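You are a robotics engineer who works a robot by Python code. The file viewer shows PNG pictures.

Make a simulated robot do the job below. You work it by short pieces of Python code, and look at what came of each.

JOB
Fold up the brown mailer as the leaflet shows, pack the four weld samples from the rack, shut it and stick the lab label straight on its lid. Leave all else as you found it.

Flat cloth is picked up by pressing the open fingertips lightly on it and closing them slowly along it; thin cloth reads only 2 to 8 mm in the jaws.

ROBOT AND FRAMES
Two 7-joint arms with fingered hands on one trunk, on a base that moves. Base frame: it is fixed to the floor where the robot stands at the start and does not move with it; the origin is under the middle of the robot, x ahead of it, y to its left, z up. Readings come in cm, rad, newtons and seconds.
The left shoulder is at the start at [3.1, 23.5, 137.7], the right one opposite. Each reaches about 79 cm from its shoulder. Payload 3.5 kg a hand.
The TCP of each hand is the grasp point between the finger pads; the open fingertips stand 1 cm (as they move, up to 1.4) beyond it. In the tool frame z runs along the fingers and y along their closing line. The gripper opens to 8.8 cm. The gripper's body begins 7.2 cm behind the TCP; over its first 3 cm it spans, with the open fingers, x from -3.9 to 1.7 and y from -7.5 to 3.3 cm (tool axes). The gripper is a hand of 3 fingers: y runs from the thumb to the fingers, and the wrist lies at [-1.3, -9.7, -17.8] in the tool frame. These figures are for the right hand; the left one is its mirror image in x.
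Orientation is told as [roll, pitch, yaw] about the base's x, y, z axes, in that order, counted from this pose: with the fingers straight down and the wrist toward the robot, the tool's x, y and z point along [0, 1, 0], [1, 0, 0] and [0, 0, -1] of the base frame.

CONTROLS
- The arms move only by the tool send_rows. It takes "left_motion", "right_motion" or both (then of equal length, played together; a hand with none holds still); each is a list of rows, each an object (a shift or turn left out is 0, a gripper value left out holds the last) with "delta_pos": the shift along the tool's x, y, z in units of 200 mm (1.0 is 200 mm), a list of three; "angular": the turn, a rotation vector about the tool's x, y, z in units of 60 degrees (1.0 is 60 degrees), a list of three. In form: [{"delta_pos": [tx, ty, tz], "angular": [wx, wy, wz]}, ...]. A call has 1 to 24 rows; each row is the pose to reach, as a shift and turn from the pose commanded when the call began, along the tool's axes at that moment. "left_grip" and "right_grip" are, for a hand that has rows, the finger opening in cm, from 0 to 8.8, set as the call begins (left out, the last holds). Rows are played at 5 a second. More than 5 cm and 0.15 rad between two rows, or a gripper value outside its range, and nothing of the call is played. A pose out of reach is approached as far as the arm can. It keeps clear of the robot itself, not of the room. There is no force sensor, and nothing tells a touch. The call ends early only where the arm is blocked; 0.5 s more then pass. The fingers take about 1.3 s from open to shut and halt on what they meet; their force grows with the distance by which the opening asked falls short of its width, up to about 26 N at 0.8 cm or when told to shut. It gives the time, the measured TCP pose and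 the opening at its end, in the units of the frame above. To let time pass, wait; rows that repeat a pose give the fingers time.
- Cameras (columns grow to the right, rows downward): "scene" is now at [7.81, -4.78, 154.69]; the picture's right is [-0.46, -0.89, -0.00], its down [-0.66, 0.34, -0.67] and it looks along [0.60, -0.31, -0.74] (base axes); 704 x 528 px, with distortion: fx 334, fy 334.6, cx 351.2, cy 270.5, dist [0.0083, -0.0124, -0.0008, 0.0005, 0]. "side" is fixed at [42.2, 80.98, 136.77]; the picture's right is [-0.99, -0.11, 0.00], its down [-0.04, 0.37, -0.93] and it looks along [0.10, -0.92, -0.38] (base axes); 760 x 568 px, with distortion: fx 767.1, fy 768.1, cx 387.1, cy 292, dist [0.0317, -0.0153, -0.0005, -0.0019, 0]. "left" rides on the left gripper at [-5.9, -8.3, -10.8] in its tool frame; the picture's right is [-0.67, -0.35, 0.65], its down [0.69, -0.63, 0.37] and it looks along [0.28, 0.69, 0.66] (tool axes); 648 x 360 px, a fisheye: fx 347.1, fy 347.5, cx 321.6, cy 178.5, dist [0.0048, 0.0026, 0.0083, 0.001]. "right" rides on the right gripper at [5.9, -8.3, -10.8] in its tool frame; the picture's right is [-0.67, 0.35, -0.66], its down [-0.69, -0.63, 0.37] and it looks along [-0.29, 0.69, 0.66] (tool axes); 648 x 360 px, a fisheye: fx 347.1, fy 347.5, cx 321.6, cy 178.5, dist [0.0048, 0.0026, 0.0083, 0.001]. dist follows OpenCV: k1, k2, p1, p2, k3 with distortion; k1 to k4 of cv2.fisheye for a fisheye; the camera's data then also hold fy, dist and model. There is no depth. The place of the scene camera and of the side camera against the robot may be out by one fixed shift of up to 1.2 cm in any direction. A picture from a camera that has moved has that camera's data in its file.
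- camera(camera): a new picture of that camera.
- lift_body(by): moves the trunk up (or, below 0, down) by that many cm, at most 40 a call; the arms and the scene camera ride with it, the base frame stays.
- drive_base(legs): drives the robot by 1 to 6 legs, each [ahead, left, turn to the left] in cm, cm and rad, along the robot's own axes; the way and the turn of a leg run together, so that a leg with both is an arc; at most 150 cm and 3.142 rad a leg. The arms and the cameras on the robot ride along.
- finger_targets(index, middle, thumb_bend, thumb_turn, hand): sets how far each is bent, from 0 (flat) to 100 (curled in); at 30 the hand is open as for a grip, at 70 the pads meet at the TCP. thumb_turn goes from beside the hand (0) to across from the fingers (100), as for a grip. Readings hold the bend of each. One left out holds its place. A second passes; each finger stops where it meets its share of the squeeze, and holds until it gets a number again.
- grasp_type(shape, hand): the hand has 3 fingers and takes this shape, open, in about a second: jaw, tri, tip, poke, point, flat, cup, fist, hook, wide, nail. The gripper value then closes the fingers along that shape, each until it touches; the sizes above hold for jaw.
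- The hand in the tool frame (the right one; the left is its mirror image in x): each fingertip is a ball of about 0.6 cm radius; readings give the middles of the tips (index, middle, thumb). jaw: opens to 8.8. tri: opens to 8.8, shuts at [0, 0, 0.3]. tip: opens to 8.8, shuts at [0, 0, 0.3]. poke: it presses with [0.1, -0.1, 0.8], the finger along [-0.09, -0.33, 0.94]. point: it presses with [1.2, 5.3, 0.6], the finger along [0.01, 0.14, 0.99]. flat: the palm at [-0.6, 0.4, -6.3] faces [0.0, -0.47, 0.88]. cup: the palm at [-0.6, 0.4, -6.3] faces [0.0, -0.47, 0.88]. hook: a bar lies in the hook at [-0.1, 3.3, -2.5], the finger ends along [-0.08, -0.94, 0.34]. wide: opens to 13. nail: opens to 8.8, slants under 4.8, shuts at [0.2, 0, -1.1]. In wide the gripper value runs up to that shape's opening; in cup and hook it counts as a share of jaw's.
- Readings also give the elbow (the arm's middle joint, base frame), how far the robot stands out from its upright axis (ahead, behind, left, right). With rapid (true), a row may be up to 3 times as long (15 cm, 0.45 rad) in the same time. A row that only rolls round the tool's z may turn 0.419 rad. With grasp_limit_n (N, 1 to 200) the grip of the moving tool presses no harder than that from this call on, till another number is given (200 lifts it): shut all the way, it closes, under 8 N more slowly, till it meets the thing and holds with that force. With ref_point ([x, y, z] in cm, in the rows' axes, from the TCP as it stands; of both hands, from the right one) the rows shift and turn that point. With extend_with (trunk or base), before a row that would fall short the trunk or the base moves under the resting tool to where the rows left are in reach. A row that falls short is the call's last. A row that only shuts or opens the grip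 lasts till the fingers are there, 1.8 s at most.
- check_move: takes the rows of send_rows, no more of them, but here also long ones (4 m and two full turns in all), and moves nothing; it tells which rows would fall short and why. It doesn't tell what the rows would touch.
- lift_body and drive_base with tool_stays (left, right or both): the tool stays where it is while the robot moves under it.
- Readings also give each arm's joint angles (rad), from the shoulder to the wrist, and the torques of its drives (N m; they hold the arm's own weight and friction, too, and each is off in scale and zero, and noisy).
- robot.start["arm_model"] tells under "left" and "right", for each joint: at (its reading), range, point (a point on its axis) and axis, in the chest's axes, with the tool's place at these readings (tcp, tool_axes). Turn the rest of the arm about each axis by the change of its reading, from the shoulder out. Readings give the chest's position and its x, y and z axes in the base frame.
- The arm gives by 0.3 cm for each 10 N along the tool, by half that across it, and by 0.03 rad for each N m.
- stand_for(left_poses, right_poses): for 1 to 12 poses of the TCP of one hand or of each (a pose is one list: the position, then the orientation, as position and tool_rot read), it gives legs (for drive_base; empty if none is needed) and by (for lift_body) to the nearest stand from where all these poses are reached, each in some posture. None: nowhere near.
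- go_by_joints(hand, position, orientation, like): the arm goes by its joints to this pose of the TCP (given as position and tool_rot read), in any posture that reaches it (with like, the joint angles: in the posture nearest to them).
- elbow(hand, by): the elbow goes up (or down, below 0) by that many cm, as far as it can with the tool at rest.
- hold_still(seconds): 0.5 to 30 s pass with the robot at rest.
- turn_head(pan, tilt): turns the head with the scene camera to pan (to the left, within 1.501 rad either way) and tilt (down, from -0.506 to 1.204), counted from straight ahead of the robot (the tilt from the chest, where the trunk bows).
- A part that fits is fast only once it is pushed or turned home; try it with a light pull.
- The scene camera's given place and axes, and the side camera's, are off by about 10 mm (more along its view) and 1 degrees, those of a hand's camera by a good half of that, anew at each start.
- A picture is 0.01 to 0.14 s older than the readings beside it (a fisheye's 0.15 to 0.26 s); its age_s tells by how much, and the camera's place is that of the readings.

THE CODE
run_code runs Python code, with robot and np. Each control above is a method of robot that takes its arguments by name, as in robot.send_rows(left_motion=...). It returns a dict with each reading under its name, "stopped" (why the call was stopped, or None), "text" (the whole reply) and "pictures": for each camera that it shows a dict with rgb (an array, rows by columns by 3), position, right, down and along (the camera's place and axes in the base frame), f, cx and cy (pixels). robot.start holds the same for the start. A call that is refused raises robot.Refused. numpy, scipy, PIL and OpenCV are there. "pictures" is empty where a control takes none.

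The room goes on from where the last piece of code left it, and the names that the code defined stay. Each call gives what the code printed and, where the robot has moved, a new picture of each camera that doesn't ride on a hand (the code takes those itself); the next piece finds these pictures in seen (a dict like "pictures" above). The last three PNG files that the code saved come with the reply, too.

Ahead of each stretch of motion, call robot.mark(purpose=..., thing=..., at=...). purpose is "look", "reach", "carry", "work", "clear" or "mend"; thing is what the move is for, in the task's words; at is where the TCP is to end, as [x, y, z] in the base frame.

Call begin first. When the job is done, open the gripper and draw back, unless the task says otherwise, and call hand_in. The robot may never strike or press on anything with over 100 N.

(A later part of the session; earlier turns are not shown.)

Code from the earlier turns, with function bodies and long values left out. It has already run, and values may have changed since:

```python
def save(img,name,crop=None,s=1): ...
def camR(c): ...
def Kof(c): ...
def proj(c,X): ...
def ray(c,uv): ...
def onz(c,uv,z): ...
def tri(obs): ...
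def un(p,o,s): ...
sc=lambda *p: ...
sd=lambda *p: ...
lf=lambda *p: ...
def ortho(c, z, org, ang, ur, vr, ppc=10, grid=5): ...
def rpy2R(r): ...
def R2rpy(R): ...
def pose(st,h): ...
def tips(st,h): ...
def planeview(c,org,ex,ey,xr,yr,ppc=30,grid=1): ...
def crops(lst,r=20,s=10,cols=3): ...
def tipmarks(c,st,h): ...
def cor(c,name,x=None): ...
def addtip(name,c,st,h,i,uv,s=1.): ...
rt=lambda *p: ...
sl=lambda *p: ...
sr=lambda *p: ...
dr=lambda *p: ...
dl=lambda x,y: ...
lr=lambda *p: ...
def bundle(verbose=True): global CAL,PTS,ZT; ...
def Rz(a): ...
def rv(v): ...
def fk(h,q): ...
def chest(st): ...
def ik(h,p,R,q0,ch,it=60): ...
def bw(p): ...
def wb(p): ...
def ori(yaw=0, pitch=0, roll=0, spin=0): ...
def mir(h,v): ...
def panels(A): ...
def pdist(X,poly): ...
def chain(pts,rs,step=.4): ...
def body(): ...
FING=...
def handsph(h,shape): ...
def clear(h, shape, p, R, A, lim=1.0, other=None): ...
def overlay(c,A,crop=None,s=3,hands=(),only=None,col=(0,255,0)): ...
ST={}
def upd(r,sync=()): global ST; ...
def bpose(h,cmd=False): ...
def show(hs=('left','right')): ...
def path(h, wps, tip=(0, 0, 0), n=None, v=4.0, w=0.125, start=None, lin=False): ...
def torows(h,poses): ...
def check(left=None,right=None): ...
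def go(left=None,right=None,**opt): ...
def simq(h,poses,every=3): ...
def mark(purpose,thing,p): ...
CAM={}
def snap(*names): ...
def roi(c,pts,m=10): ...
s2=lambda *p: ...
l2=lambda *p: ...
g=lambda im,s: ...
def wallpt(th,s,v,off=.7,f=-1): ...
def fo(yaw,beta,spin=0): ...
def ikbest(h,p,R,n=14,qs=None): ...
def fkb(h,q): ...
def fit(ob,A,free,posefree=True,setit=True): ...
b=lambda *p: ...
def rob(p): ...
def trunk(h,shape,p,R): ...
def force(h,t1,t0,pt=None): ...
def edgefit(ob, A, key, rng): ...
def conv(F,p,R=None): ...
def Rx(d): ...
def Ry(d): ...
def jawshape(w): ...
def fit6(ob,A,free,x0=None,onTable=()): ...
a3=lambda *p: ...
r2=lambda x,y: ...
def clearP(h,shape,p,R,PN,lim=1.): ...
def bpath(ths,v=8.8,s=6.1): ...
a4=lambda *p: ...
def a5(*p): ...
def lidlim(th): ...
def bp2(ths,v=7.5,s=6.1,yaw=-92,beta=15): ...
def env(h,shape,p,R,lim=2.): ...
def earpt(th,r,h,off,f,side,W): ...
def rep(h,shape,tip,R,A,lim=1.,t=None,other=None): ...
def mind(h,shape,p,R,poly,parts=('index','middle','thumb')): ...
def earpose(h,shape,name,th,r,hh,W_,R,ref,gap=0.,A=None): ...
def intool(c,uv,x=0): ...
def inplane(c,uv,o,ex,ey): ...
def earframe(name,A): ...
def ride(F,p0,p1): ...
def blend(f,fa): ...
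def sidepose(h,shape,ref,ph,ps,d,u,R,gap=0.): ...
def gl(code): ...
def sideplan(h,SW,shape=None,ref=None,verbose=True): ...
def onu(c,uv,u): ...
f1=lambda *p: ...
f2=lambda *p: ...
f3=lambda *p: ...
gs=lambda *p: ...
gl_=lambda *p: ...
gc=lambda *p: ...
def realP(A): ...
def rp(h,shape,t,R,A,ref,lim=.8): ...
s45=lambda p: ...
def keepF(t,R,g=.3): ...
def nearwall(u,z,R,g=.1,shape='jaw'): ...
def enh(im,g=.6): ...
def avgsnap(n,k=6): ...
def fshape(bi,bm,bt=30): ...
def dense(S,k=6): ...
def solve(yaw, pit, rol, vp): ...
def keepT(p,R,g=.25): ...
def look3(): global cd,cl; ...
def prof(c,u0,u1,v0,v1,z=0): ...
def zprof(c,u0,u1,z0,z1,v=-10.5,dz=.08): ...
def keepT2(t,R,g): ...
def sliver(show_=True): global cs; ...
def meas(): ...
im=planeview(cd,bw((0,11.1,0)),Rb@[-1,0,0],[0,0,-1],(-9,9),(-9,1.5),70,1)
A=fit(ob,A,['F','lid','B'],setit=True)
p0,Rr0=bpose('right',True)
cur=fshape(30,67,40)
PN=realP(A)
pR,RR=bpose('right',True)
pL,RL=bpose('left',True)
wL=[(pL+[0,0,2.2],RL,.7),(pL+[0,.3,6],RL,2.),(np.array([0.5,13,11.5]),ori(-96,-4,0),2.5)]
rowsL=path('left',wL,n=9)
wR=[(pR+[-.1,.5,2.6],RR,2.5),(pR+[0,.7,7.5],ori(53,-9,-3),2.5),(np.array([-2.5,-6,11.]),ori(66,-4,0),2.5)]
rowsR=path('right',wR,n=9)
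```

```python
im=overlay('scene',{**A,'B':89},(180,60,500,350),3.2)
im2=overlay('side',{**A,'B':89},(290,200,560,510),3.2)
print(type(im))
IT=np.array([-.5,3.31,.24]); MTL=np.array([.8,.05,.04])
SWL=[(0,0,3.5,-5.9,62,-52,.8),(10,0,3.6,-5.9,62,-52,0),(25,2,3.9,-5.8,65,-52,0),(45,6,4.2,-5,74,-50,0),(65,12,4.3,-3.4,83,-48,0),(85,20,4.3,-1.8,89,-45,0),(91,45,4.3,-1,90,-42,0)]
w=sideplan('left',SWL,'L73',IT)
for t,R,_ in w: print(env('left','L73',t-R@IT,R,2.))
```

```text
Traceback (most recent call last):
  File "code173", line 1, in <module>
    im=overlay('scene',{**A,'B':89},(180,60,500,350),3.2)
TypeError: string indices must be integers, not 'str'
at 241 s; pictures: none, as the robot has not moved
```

```python
im=overlay(CAM['scene'],{**A,'B':89},(180,60,500,350),3.2)
im2=overlay(CAM['side'],{**A,'B':89},(290,200,560,510),3.2)
print(type(im))
if im is not None: save(np.array(im),'a.png'); save(np.array(im2),'b.png')
IT=np.array([-.5,3.31,.24]); MTL=np.array([.8,.05,.04])
SWL=[(0,0,3.5,-5.9,62,-52,.8),(10,0,3.6,-5.9,62,-52,0),(25,2,3.9,-5.8,65,-52,0),(45,6,4.2,-5,74,-50,0),(65,12,4.3,-3.4,83,-48,0),(85,20,4.3,-1.8,89,-45,0),(91,45,4.3,-1,90,-42,0)]
w=sideplan('left',SWL,'L73',IT)
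for t,R,_ in w: print(env('left','L73',t-R@IT,R,2.))
```

```text
<class 'numpy.ndarray'>
0 0 [-5.9 23.4 -4.8] tcp [-6.5 25.6 -7.2] ['middle-iL 0.8']
10 0 [-5.9 23.8 -0.5] tcp [-6.5 26.  -3. ] ['index-iL 0.4', 'middle-iL 0.0']
25 2 [-5.8 23.2  4.1] tcp [-6.3 25.4  1.7] ['index-iL 0.0', 'middle-iL 0.2']
45 6 [-5.  20.5  8.9] tcp [-5.2 22.9  6.5] ['index-iL 0.0', 'middle-iL 0.7']
65 12 [-3.4 16.5 11.8] tcp [-3.2 18.9  9.5] ['index-iL 0.0']
85 20 [-1.8 11.4 12.9] tcp [-1.3 13.9 10.7] ['index-iL 0.0']
91 45 [-1.   8.2 12. ] tcp [-0.5 10.8 10. ] ['index-iL 0.0', 'middle-rL 0.8', 'middle-iL 0.3']
[]
[]
[]
[]
[]
[]
[]
at 241 s; pictures: a.png, b.png
```

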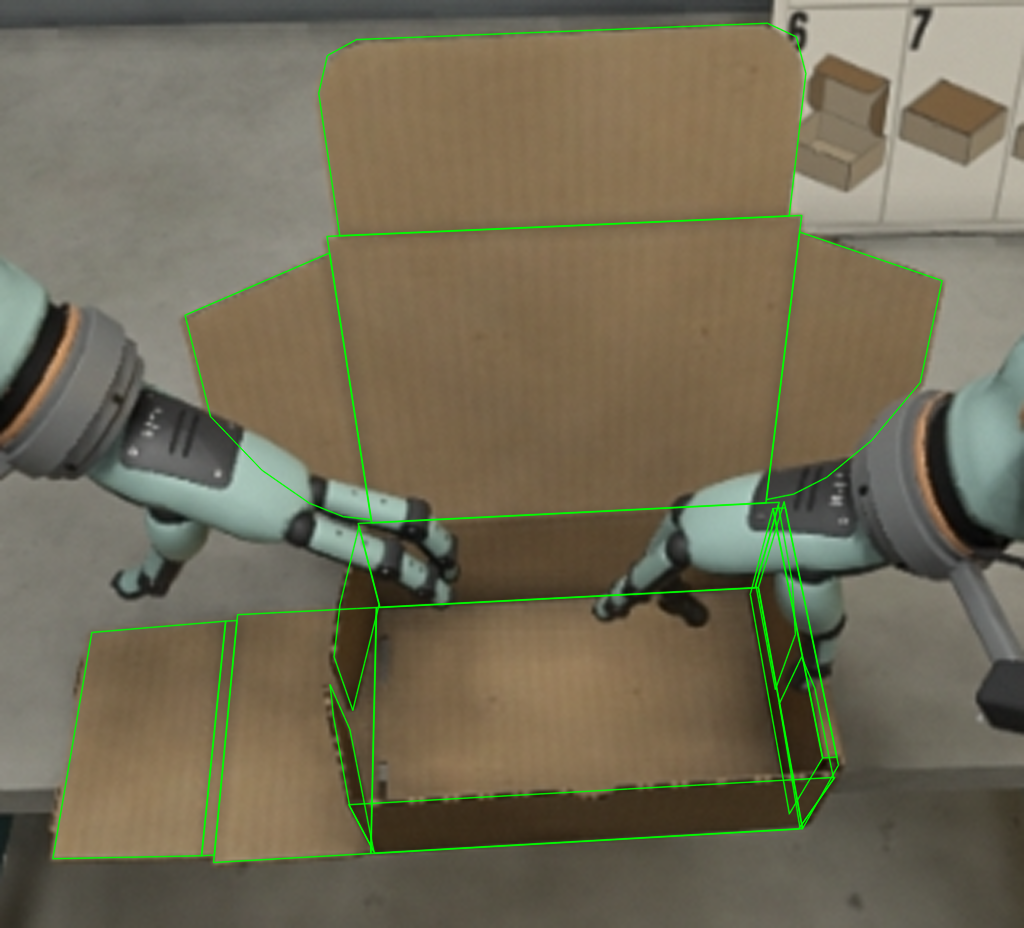

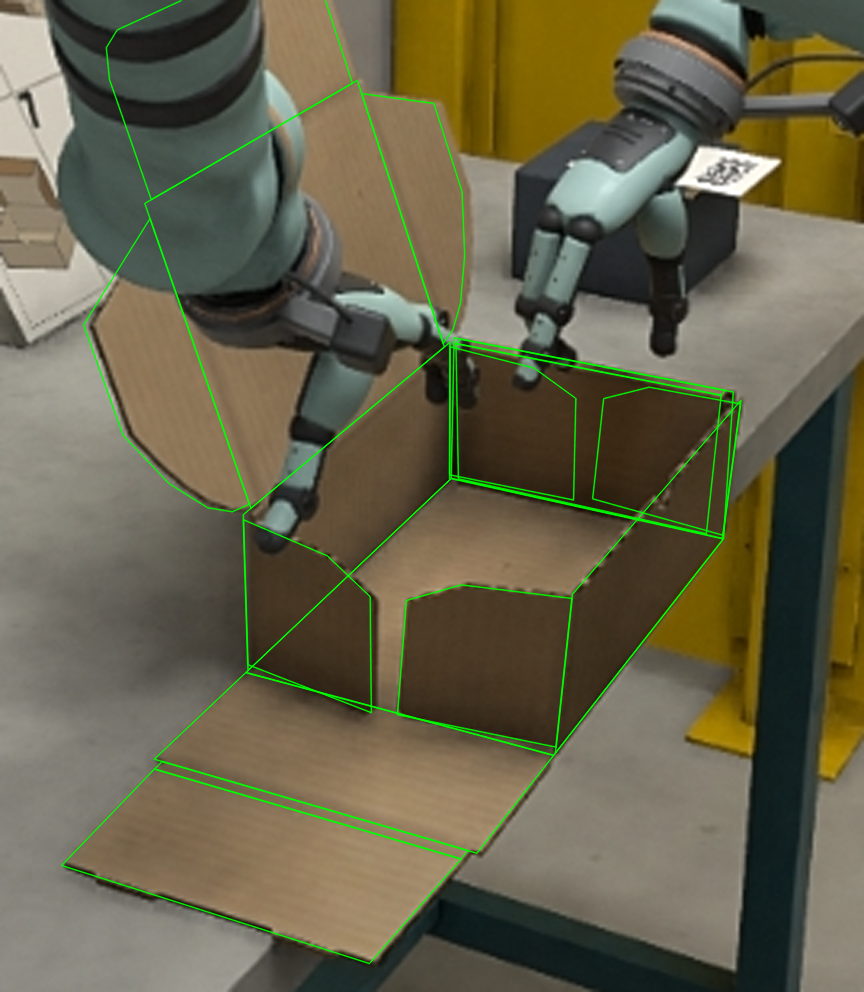

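```python
A['B']=89.6
def late(ph,ps,d,u,pit,gap=0.,yaw=-90):
    PN=realP({**A,'oL':ph,'iL':ps,'eBL':90,'eFL':90}); poly=PN['iL']; t=np.radians(ph+ps)
    e=np.array([0,np.cos(t),np.sin(t)]); n=np.array([0,np.sin(t),-np.cos(t)]); h2=poly[0].copy(); h2[0]=u
    R=ori(yaw,pit,0); tp=h2+d*e+(.7+gap)*n; p=tp-R@MTL
    rim=np.array([u,PN['rL'][0][1],PN['rL'][0][2]+.1])
    print(ph,ps,'tip',tp.round(2),'tcp',p.round(2),'rim in tool',(R.T@(rim-p)).round(1),clearP('left','L73',p,R,PN,.7))
    return p,R
LL=[late(*x) for x in [(91,70,3.6,-.2,-38),(90,95,3.8,0,-38),(90,120,4.4,.3,-38),(90,140,5.3,.5,-35),(90,155,5.9,.6,-28),(90,168,6.1,.6,-18),(90,178,6.1,.6,-10)]]
early=[(t-R@IT,R) for t,R,_ in w]
pL,RL=bpose('left',True)
pre=[(np.array([-9,23,9.5]),ori(-80,-25,0),4.),(np.array([-14.,28,1.]),ori(-66,-46,0),4.),(np.array([-11.5,27.5,-6.3]),ori(-62,-52,0),3.),(early[0][0],early[0][1],2.)]
rowsL=path('left',pre)
PN=realP(A)
for p,R in rowsL: print(p.round(1),clearP('left','L73',p,R,PN,1.5),env('left','L73',p,R,2.))
allw=[(p,R) for p,R,_ in pre]+early[1:]+LL
r=check(allw,None)
```

```text
91 70 tip [-0.2  7.7 10. ] tcp [-1.    7.76 10.  ] rim in tool [ 0.8 -4.  -0.2] ['middle-iL -0.0']
90 95 tip [0.   7.11 8.52] tcp [-0.8   7.18  8.52] rim in tool [ 0.8 -3.7 -1.8] ['middle-iL -0.0']
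90 120 tip [0.3  6.74 6.53] tcp [-0.5   6.8   6.53] rim in tool [ 0.8 -2.7 -3.6] ['middle-iL -0.0']
90 140 tip [0.5  6.81 4.39] tcp [-0.3   6.88  4.4 ] rim in tool [ 0.8 -1.6 -5.2] ['middle-iL -0.0', 'thumb-oL 0.6', 'thumb-rL 0.6']
90 155 tip [0.6  7.54 2.82] tcp [-0.2   7.6   2.83] rim in tool [ 0.8 -0.9 -6. ] ['middle-iL -0.0', 'thumb-oL 0.5', 'thumb-rL 0.5']
90 168 tip [0.6  8.66 1.92] tcp [-0.2   8.72  1.95] rim in tool [ 0.8 -0.6 -6.2] ['palm-rL 0.5', 'palm-iL 0.5', 'middle-iL 0.0', 'thumb-oL 0.6', 'thumb-rL 0.6']
90 178 tip [0.6  9.69 1.57] tcp [-0.2   9.75  1.6 ] rim in tool [ 0.8 -0.4 -6.3] ['palm-oL 0.6', 'palm-rL 0.4', 'palm-iL 0.4', 'middle-eBL 0.6', 'middle-iL -0.0']
[-2.4 16.1 11.3] [] []
[-5.1 18.9 10.9] [] []
[-7.4 21.3 10.2] [] []
[-9.3 23.3  9.3] [] []
[-11.2  25.2   7.6] [] []
[-12.8  26.8   5.1] [] []
[-13.9  27.9   2.3] [] []
[-13.9  28.   -0.5] [] []
[-13.   27.8  -3.8] [] []
[-11.7  27.6  -6.1] [] []
[-10.3  27.1  -6.7] [] []
[-8.6 26.5 -7.1] [] []
[-6.5 25.6 -7.2] ['middle-iL 1.1'] []
check n=17: every row is in reach
left fingertips at the last pose, as now bent (base frame): [[44.3, -20.0, 84.4], [45.6, -20.5, 84.3], [49.8, -7.1, 82.0]]
at 241 s; pictures: scene, side
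```

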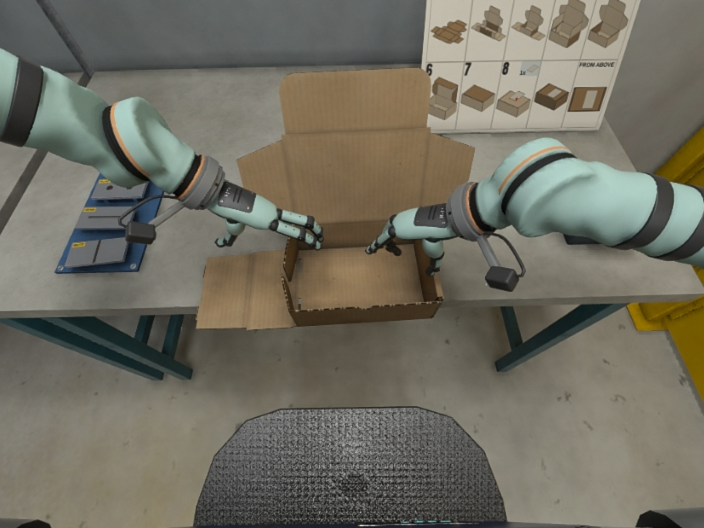

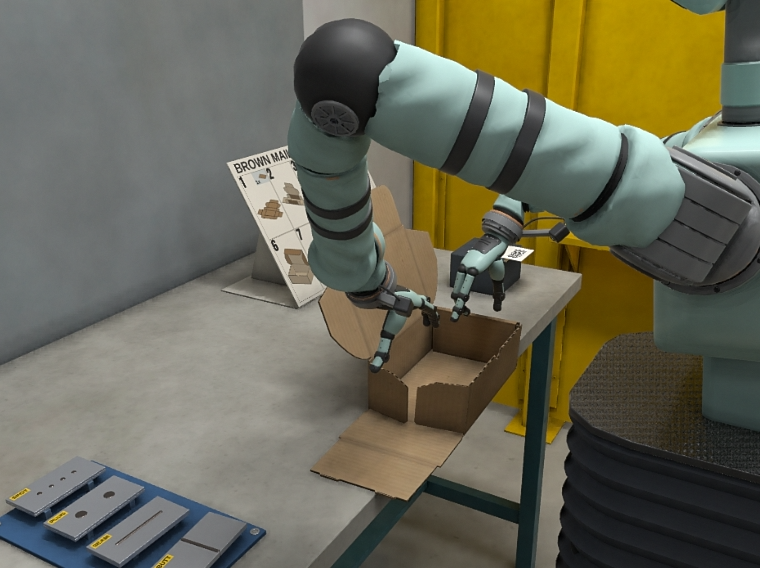

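```python
mark('reach','mailer left side wall',list(early[0][0]))
r=robot.finger_targets(index=45,middle=73,thumb_bend=0,thumb_turn=100,hand='left'); upd(r)
rowsL=path('left',pre)
j35=jawshape(3.5)
wR=[(np.array([0,-3.8,9.]),ori(76,0,0),1.2),(np.array([.8,-3.3,2.2]),ori(80,1,0),1.6),(np.array([.8,-3.3,.35]),ori(80,1,0),.5)]
rowsR=path('right',wR,n=len(rowsL))
for p,R in rowsR: print(p.round(1),clearP('right',j35,p,R,PN,1.2))
check(rowsL,rowsR)
show()
```

```text
[-1.6 -5.2 10.7] []
[-0.9 -4.5 10.2] []
[-0.3 -4.   9.5] []
[ 0.1 -3.8  8.8] []
[ 0.3 -3.6  7.5] []
[ 0.5 -3.5  5.9] []
[ 0.7 -3.4  4.3] []
[ 0.8 -3.3  2.9] []
[ 0.8 -3.3  2. ] ['index-base 1.1', 'middle-base 1.1']
[ 0.8 -3.3  1.4] ['index-base 0.5', 'middle-base 0.5', 'thumb-base 0.6']
[ 0.8 -3.3  0.9] ['index-base -0.0', 'middle-base -0.1', 'thumb-base 0.1']
[ 0.8 -3.3  0.5] ['index-base -0.4', 'middle-base -0.5', 'thumb-base -0.3']
[ 0.8 -3.3  0.4] ['index-base -0.6', 'middle-base -0.6', 'thumb-base -0.4']
check n=13: every row is in reach
left fingertips at the last pose, as now bent (base frame): [[46.8, 0.8, 75.7], [48.4, 1.0, 75.5], [46.2, 7.8, 68.4]]
right fingertips at the last pose, as now bent (base frame): [[45.8, -22.0, 80.4], [45.0, -26.0, 80.3], [41.2, -29.8, 80.6]]
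left fingers tcp [ 0.36 13.14 11.56] err [-0.14  0.14  0.06] 0.002 w 8.61 bend [45.0, 45.0, 0.0, 98.0]
   tips [[-0.5, 9.79, 11.44], [1.15, 9.67, 11.37], [0.81, 19.76, 11.82]] tool [[-0.5, 3.4, 0.35], [1.15, 3.34, 0.42], [-0.25, -6.6, -0.71]] 
   q [2.061, 1.007, -2.347, 2.014, -0.072, 0.393, 1.246] elbow [-8.1  39.93 50.27]
right fingers tcp [-2.23 -6.03 11.07] err [ 0.27 -0.03  0.07] 0.005 w 7.67 bend [30.0, 66.0, 40.0, 97.0]
   tips [[-0.66, -1.32, 11.17], [-1.01, -5.48, 10.7], [-4.38, -9.62, 10.59]] tool [[0.48, 4.94, 0.26], [-0.89, 0.97, 0.44], [0.5, -4.17, 0.18]] 
   q [0.894, 1.038, -0.92, 2.258, 1.445, -1.11, 0.442] elbow [-17.29 -43.01  26.35]
at 242 s; pictures: scene, side
```

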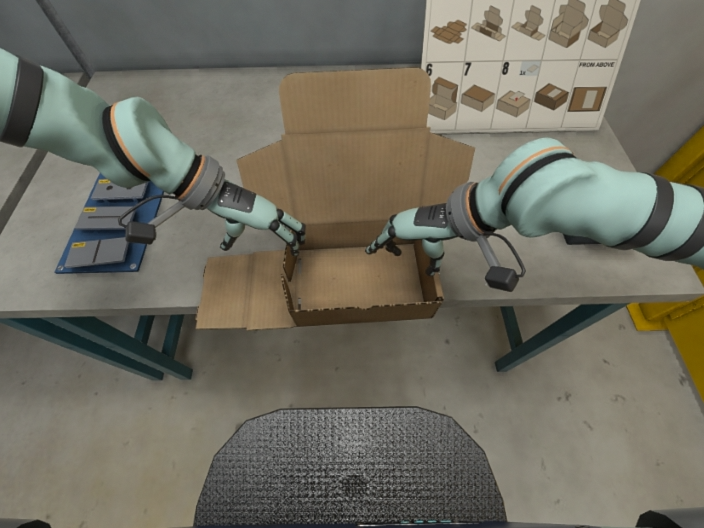

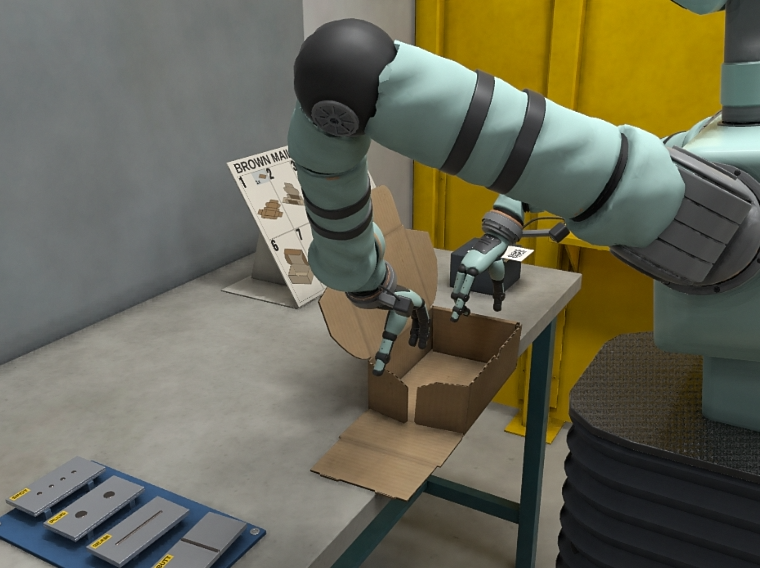

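```python
r=robot.camera(camera='left'); print(r['text'][:1500])
save(r['pictures']['left']['rgb'],'a.png',None,1.5)
```

```text
taken
at 242 s; pictures: a.png
```

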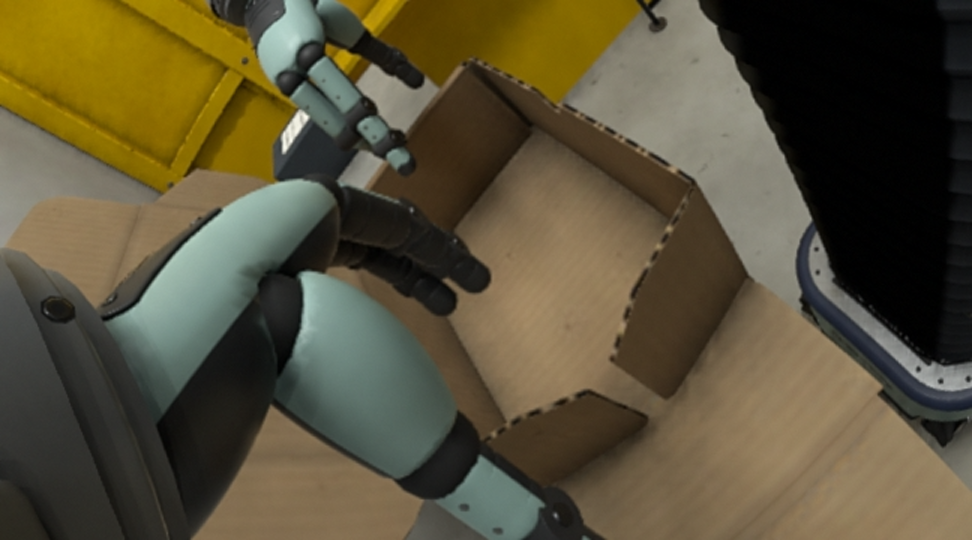

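```python
T0R=list(ST['right_joint torques']) if 'right_joint torques' in ST else None
print([k for k in ST.keys() if k.startswith('right')])
for p,R in rowsL[-4:]: print(clearP('left',fshape(45,45,0),p,R,PN,1.5),env('left',fshape(45,45,0),p,R,2.))
r=go(rowsL,rowsR,right_grip=3.5); show()
snap('scene','side')
save(CAM['scene']['rgb'],'a.png',(130,160,500,400),2.8)
save(CAM['side']['rgb'],'b.png',(280,280,580,568),3.2)
```

```text
['right_position', 'right_tool_rot', 'right_gripper_width', 'right_shape', 'right_bend', 'right_fingertips', 'right_joint angles', 'right_joint torques', 'right_elbow', "right joints allow a turn about the tool's z of"]
[] []
[] []
['middle-iL 0.7'] []
['middle-iL 0.4'] []
left fingers tcp [-6.66 25.45 -7.23] err [-0.16 -0.15 -0.02] 0.001 w 8.52 bend [45.0, 73.0, 0.0, 96.0]
   tips [[-6.06, 23.22, -4.85], [-6.01, 25.92, -7.08], [-9.05, 29.42, -11.99]] tool [[-0.52, 3.26, 0.3], [0.8, 0.05, -0.18], [-0.25, -6.6, -0.71]] 
   q [0.653, 1.133, -1.803, 1.506, 0.499, 1.351, -0.419] elbow [-20.49  51.5   23.62]
right jaw tcp [ 0.89 -2.98  0.94] err [0.09 0.32 0.59] 0.013 w 3.45 bend [55.0, 55.0, 54.0, 100.0]
   tips [[0.78, -0.75, 0.72], [2.11, -0.94, 0.6], [0.45, -5.43, 0.75]] tool [[0.5, 2.17, 0.21], [-0.84, 2.22, 0.33], [0.01, -2.49, 0.2]] 
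   q [0.897, 0.78, -1.061, 1.845, 1.543, -1.072, -0.07] elbow [-14.3  -37.31  21.64]
at 246 s; pictures: scene, side, a.png, b.png
```

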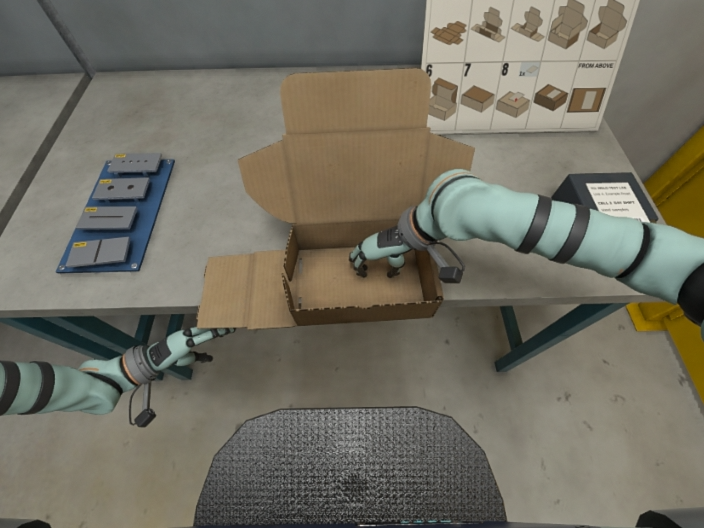

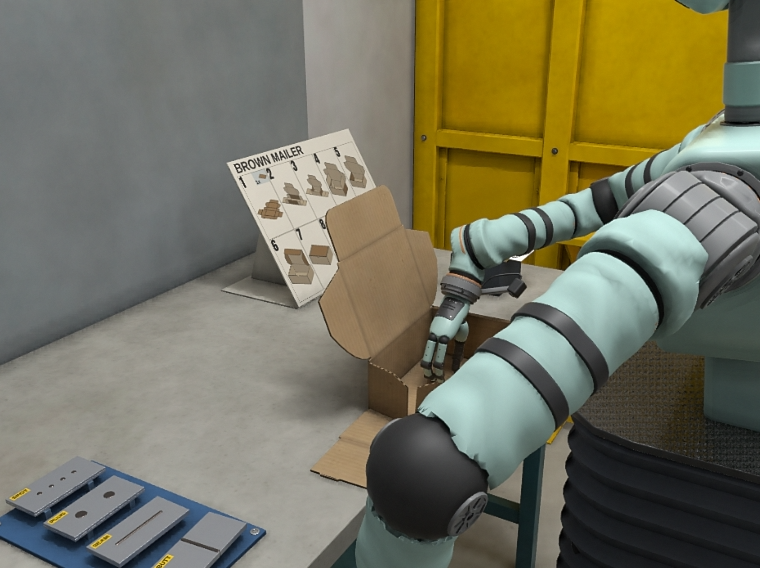

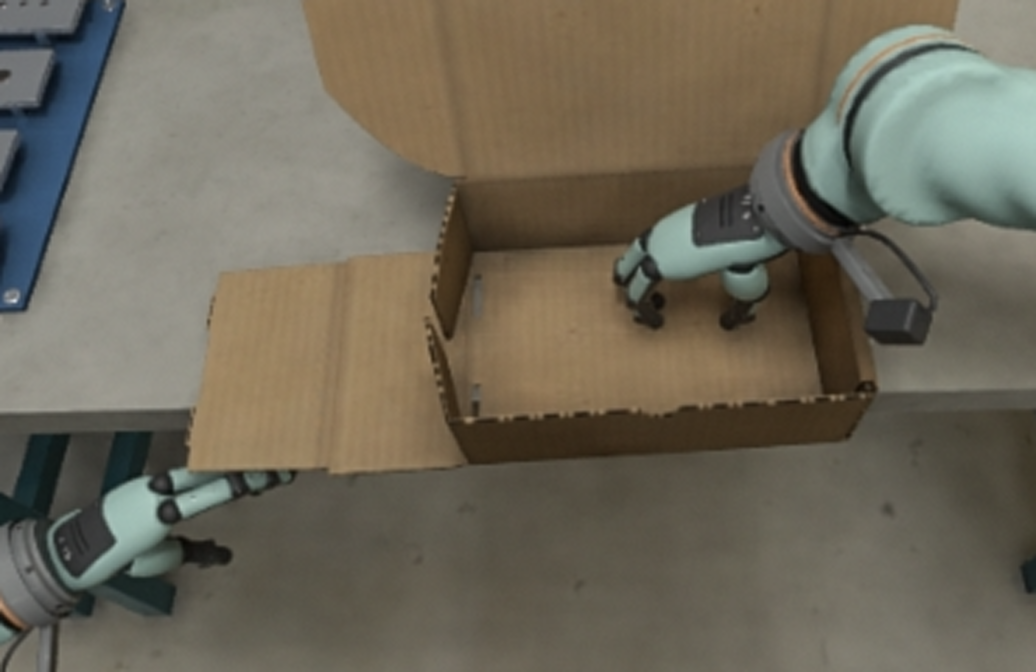

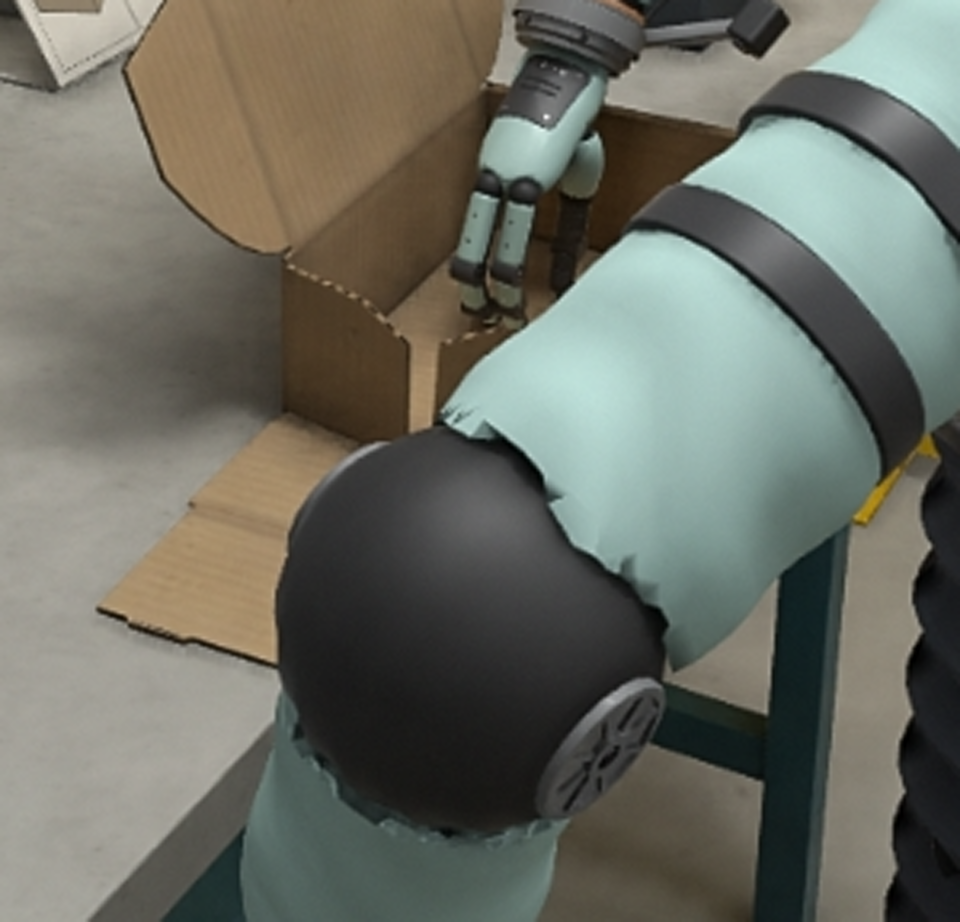

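```python
FING['L73']=dict(index=[(1.1,2.3,-6.6),(.8,3.18,-3.15),(.6,3.4,-.9),(.52,3.26,.3)],middle=[(-1.4,2.8,-6.7),(-1.1,3.35,-2.5),(-.95,1.7,-.6),(-.8,.05,-.18)],thumb=[(.6,-2.2,-7.5),(.45,-4.1,-4.7),(.35,-5.5,-2.3),(.25,-6.6,-.71)])
IT=np.array([-.52,3.26,.3]); MTL=np.array([.8,.05,-.18])
SWL=[(4,0,3.3,-5.5,62,-52,0),(12,0,3.4,-5.4,62,-52,0),(25,2,3.8,-5.3,65,-52,0),(45,6,4.2,-4.6,74,-50,0),(65,12,4.3,-3.2,83,-48,0),(85,20,4.4,-1.8,89,-45,0),(91,45,4.5,-1.2,90,-41,0)]
w=sideplan('left',SWL,'L73',IT)
early=[(t-R@IT,R) for t,R,_ in w]
LL=[late(*x) for x in [(91,70,3.7,-.1,-37),(90,95,3.8,0,-36),(90,120,4.4,.3,-35),(90,140,5.2,.5,-33),(90,155,5.7,.6,-27),(90,168,5.9,.6,-18),(90,178,5.95,.6,-10)]]
rowsL=path('left',[(p,R,2.) for p,R in early]+[(LL[0][0],LL[0][1],1.3)])
print(len(rowsL)); 
for p,R in rowsL: print(p.round(1),env('left','L73',p,R,1.2))
c=check(rowsL,None)
```

```text
4 0 [-5.5 23.4 -2.7] tcp [-6.1 25.6 -5.1] ['index-iL 0.6', 'middle-iL 0.0']
12 0 [-5.4 23.6 -0.1] tcp [-6.  25.8 -2.5] ['index-iL 0.2', 'middle-iL 0.0', 'middle-table 0.9']
25 2 [-5.3 23.2  3.9] tcp [-5.8 25.4  1.5] ['index-iL 0.0', 'middle-iL 0.3']
45 6 [-4.6 20.5  8.9] tcp [-4.7 22.9  6.6] ['index-iL 0.0', 'middle-iL 0.6']
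65 12 [-3.2 16.5 11.8] tcp [-3.  18.9  9.6] ['index-iL 0.0']
85 20 [-1.8 11.4 13. ] tcp [-1.3 13.9 10.9] ['index-iL -0.0']
91 45 [-1.2  8.  12.2] tcp [-0.7 10.7 10.3] ['index-iL -0.0', 'middle-iL 0.6']
91 70 tip [-0.1   7.6  10.03] tcp [-0.9   7.54  9.86] rim in tool [ 0.8 -4.1 -0.4] ['index-iL 0.5', 'middle-iL -0.0']
90 95 tip [0.   7.11 8.52] tcp [-0.8   7.05  8.34] rim in tool [ 0.8 -3.7 -1.9] ['middle-iL -0.0']
90 120 tip [0.3  6.74 6.53] tcp [-0.5   6.68  6.35] rim in tool [ 0.8 -2.9 -3.7] ['middle-iL -0.0', 'thumb-oL 0.5', 'thumb-rL 0.5']
90 140 tip [0.5  6.88 4.47] tcp [-0.3   6.82  4.29] rim in tool [ 0.8 -1.8 -5.2] ['middle-iL -0.0', 'thumb-oL 0.3', 'thumb-rL 0.3']
90 155 tip [0.6  7.62 3.  ] tcp [-0.2   7.58  2.82] rim in tool [ 0.8 -1.  -6. ] ['middle-iL 0.0', 'thumb-oL 0.4', 'thumb-rL 0.4']
90 168 tip [0.6  8.71 2.12] tcp [-0.2   8.7   1.93] rim in tool [ 0.8 -0.6 -6.3] ['palm-rL 0.5', 'palm-iL 0.5', 'middle-iL 0.0', 'thumb-oL 0.6', 'thumb-rL 0.6']
90 178 tip [0.6  9.69 1.72] tcp [-0.2   9.71  1.53] rim in tool [ 0.8 -0.4 -6.3] ['palm-oL 0.6', 'palm-rL 0.4', 'palm-iL 0.4', 'middle-eBL 0.6', 'middle-iL 0.0', 'thumb-oL 0.7', 'thumb-rL 0.7']
17
[-6.1 25.6 -5.3] []
[-6.  25.8 -3.3] []
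[-5.9 25.8 -1.3] []
[-5.8 25.6  0.7] []
[-5.7 25.2  2.5] []
[-5.3 24.4  4.4] []
[-4.9 23.3  6. ] []
[-4.4 22.1  7.4] []
[-3.7 20.7  8.7] []
[-3.  19.   9.6] []
[-2.4 17.3 10.2] []
[-1.8 15.4 10.7] []
[-1.2 13.6 10.9] []
[-0.8 11.6 10.5] []
[-0.7 10.  10.1] []
[-0.7  8.6 10. ] []
[-0.9  7.5  9.9] []
check n=17: every row is in reach
left fingertips at the last pose, as now bent (base frame): [[44.3, -18.1, 92.0], [46.6, -15.9, 90.3], [47.6, -10.3, 86.8]]
at 246 s; pictures: scene, side
```

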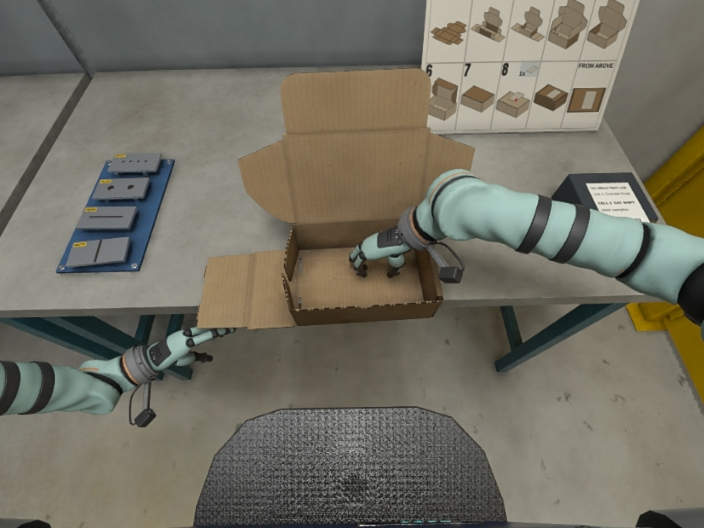

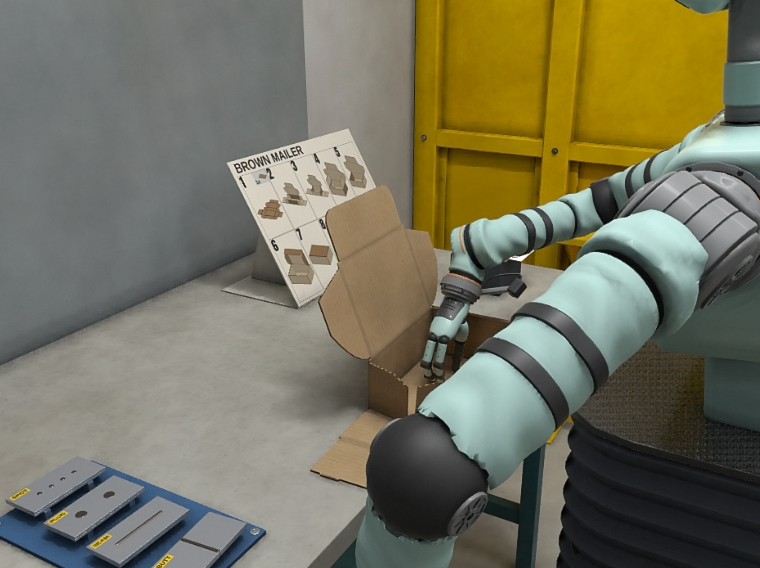

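```python
mark('work','mailer left side wall',list(rowsL[-1][0]))
r=go(rowsL,None); show()
snap('scene','side','right')
A.update(oL=90,iL=70,eBL=90,eFL=90)
save(overlay(CAM['scene'],A,(180,160,460,360),3.6),'a.png')
save(CAM['side']['rgb'],'b.png',(290,240,560,500),3.2)
save(CAM['right']['rgb'],'c.png',None,1.6)
```

```text
left fingers tcp [-1.11  7.57 10.16] err [-0.21  0.04  0.3 ] 0.002 w 8.94 bend [42.0, 73.0, 0.0, 96.0]
   tips [[-1.34, 4.49, 12.43], [-0.25, 7.57, 10.37], [-1.36, 13.27, 6.75]] tool [[-0.23, 3.83, 0.05], [0.86, 0.13, -0.17], [-0.25, -6.6, -0.71]] 
   q [1.424, 1.112, -1.871, 1.955, 0.463, 0.539, 0.426] elbow [-9.29 46.41 36.81]
right jaw tcp [ 0.93 -3.2   1.02] err [0.13 0.1  0.67] 0.013 w 3.55 bend [54.0, 54.0, 53.0, 100.0]
   tips [[0.86, -0.77, 0.72], [2.29, -1.12, 0.72], [0.52, -5.68, 0.84]] tool [[0.49, 2.38, 0.29], [-0.98, 2.28, 0.29], [-0.02, -2.52, 0.19]] 
   q [0.894, 0.78, -1.063, 1.847, 1.541, -1.07, -0.072] elbow [-14.41 -37.56  21.55]
at 250 s; pictures: scene, side, a.png, b.png, c.png
```

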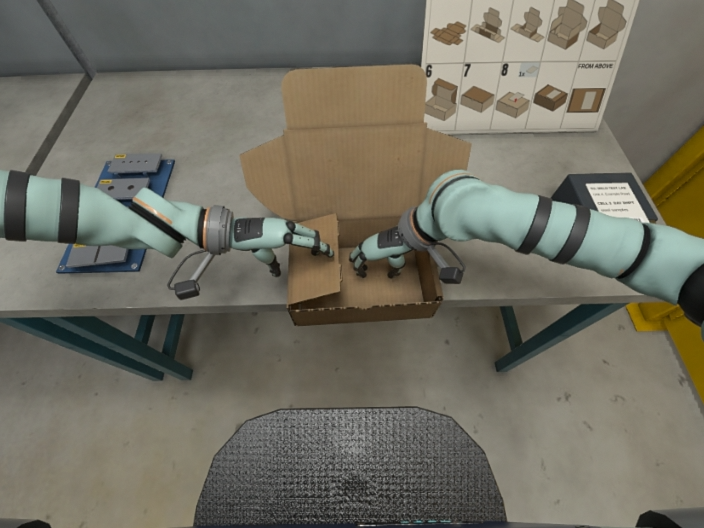

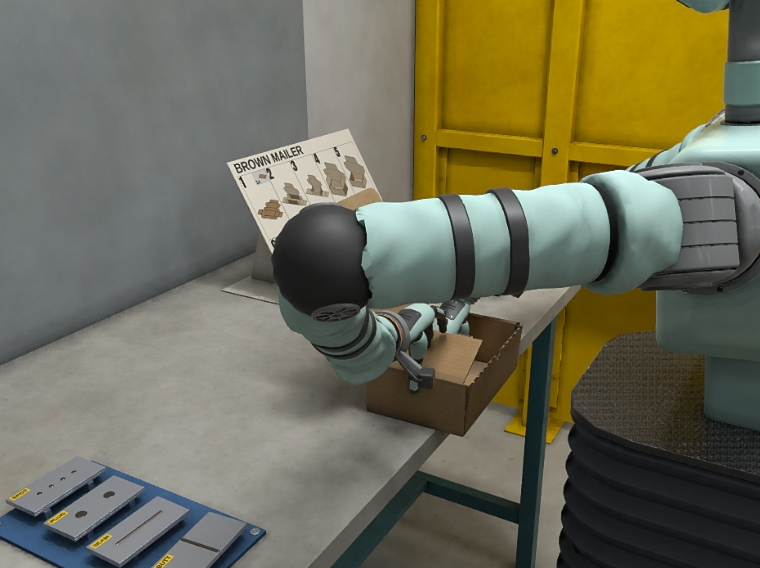

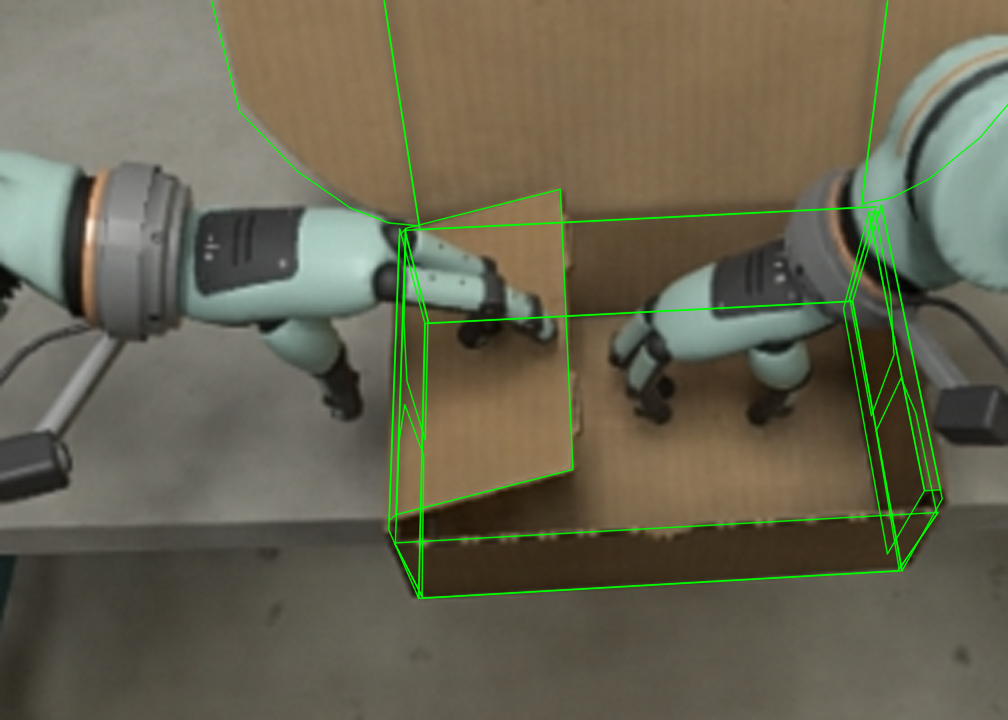

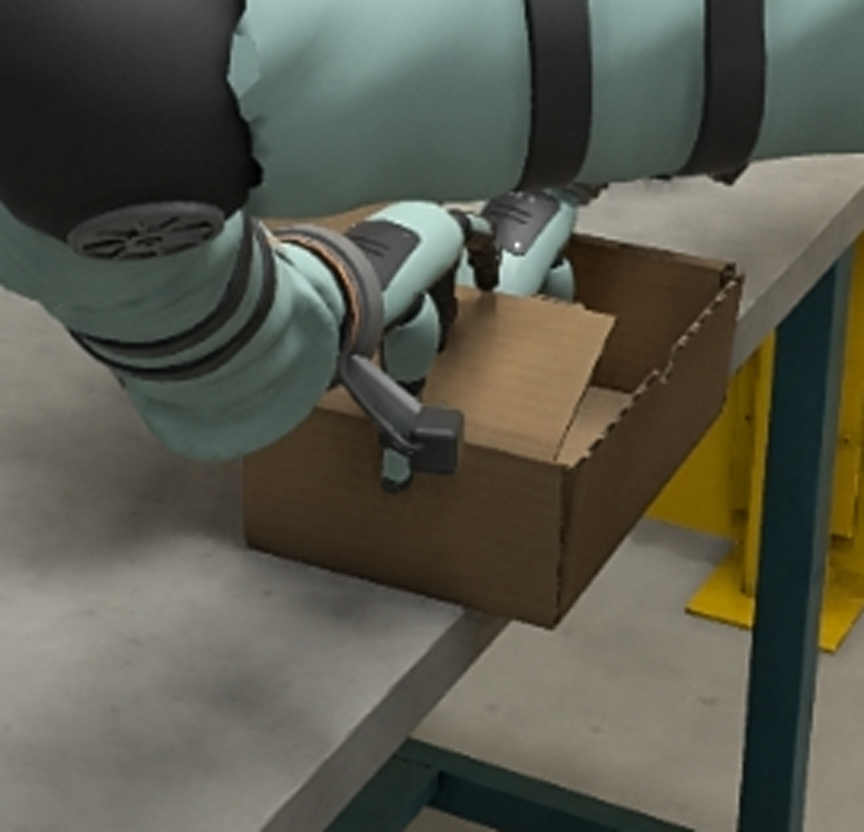

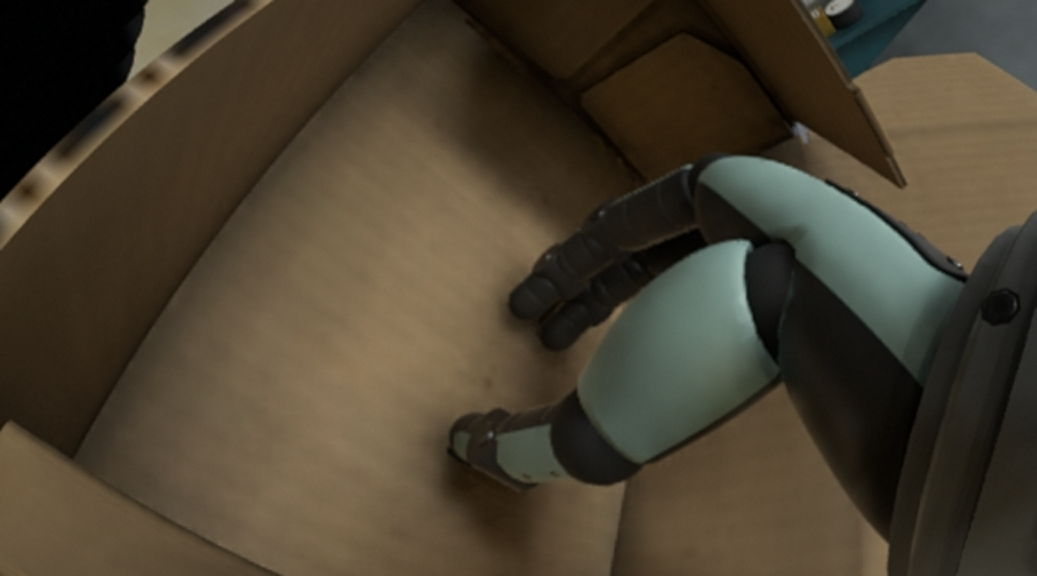

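```python
TL0=list(ST['left_joint torques'])
rowsL=path('left',[(p,R,1.1) for p,R in LL[1:6]])
print(len(rowsL))
mark('work','mailer left inner wall',list(rowsL[-1][0]))
r=go(rowsL,None); show()
snap('scene','side','right','left')
A.update(iL=168)
save(overlay(CAM['scene'],A,(200,50,480,350),3.4),'a.png')
save(CAM['left']['rgb'],'b.png',None,1.6)
save(enh(CAM['right']['rgb'],.7),'c.png',None,1.6)
```

```text
9
left fingers tcp [-0.36  8.45  2.11] err [-0.16 -0.25  0.18] 0.003 w 8.54 bend [45.0, 72.0, 0.0, 96.0]
   tips [[-0.86, 5.1, 2.77], [0.3, 8.22, 2.13], [-0.61, 14.95, 0.75]] tool [[-0.5, 3.39, 0.4], [0.66, 0.22, 0.05], [-0.25, -6.6, -0.71]] 
   q [1.553, 0.944, -2.073, 1.873, 0.51, 0.288, 0.555] elbow [-5.94 41.54 37.52]
right jaw tcp [ 1.04 -3.14  1.05] err [0.24 0.16 0.7 ] 0.016 w 3.51 bend [53.0, 53.0, 54.0, 100.0]
   tips [[1.01, -0.72, 0.64], [2.32, -0.94, 0.7], [0.65, -5.44, 0.84]] tool [[0.46, 2.38, 0.4], [-0.87, 2.39, 0.35], [-0.01, -2.33, 0.21]] 
   q [0.897, 0.782, -1.059, 1.85, 1.543, -1.072, -0.066] elbow [-14.41 -37.27  21.7 ]
at 253 s; pictures: scene, side, a.png, b.png, c.png
```

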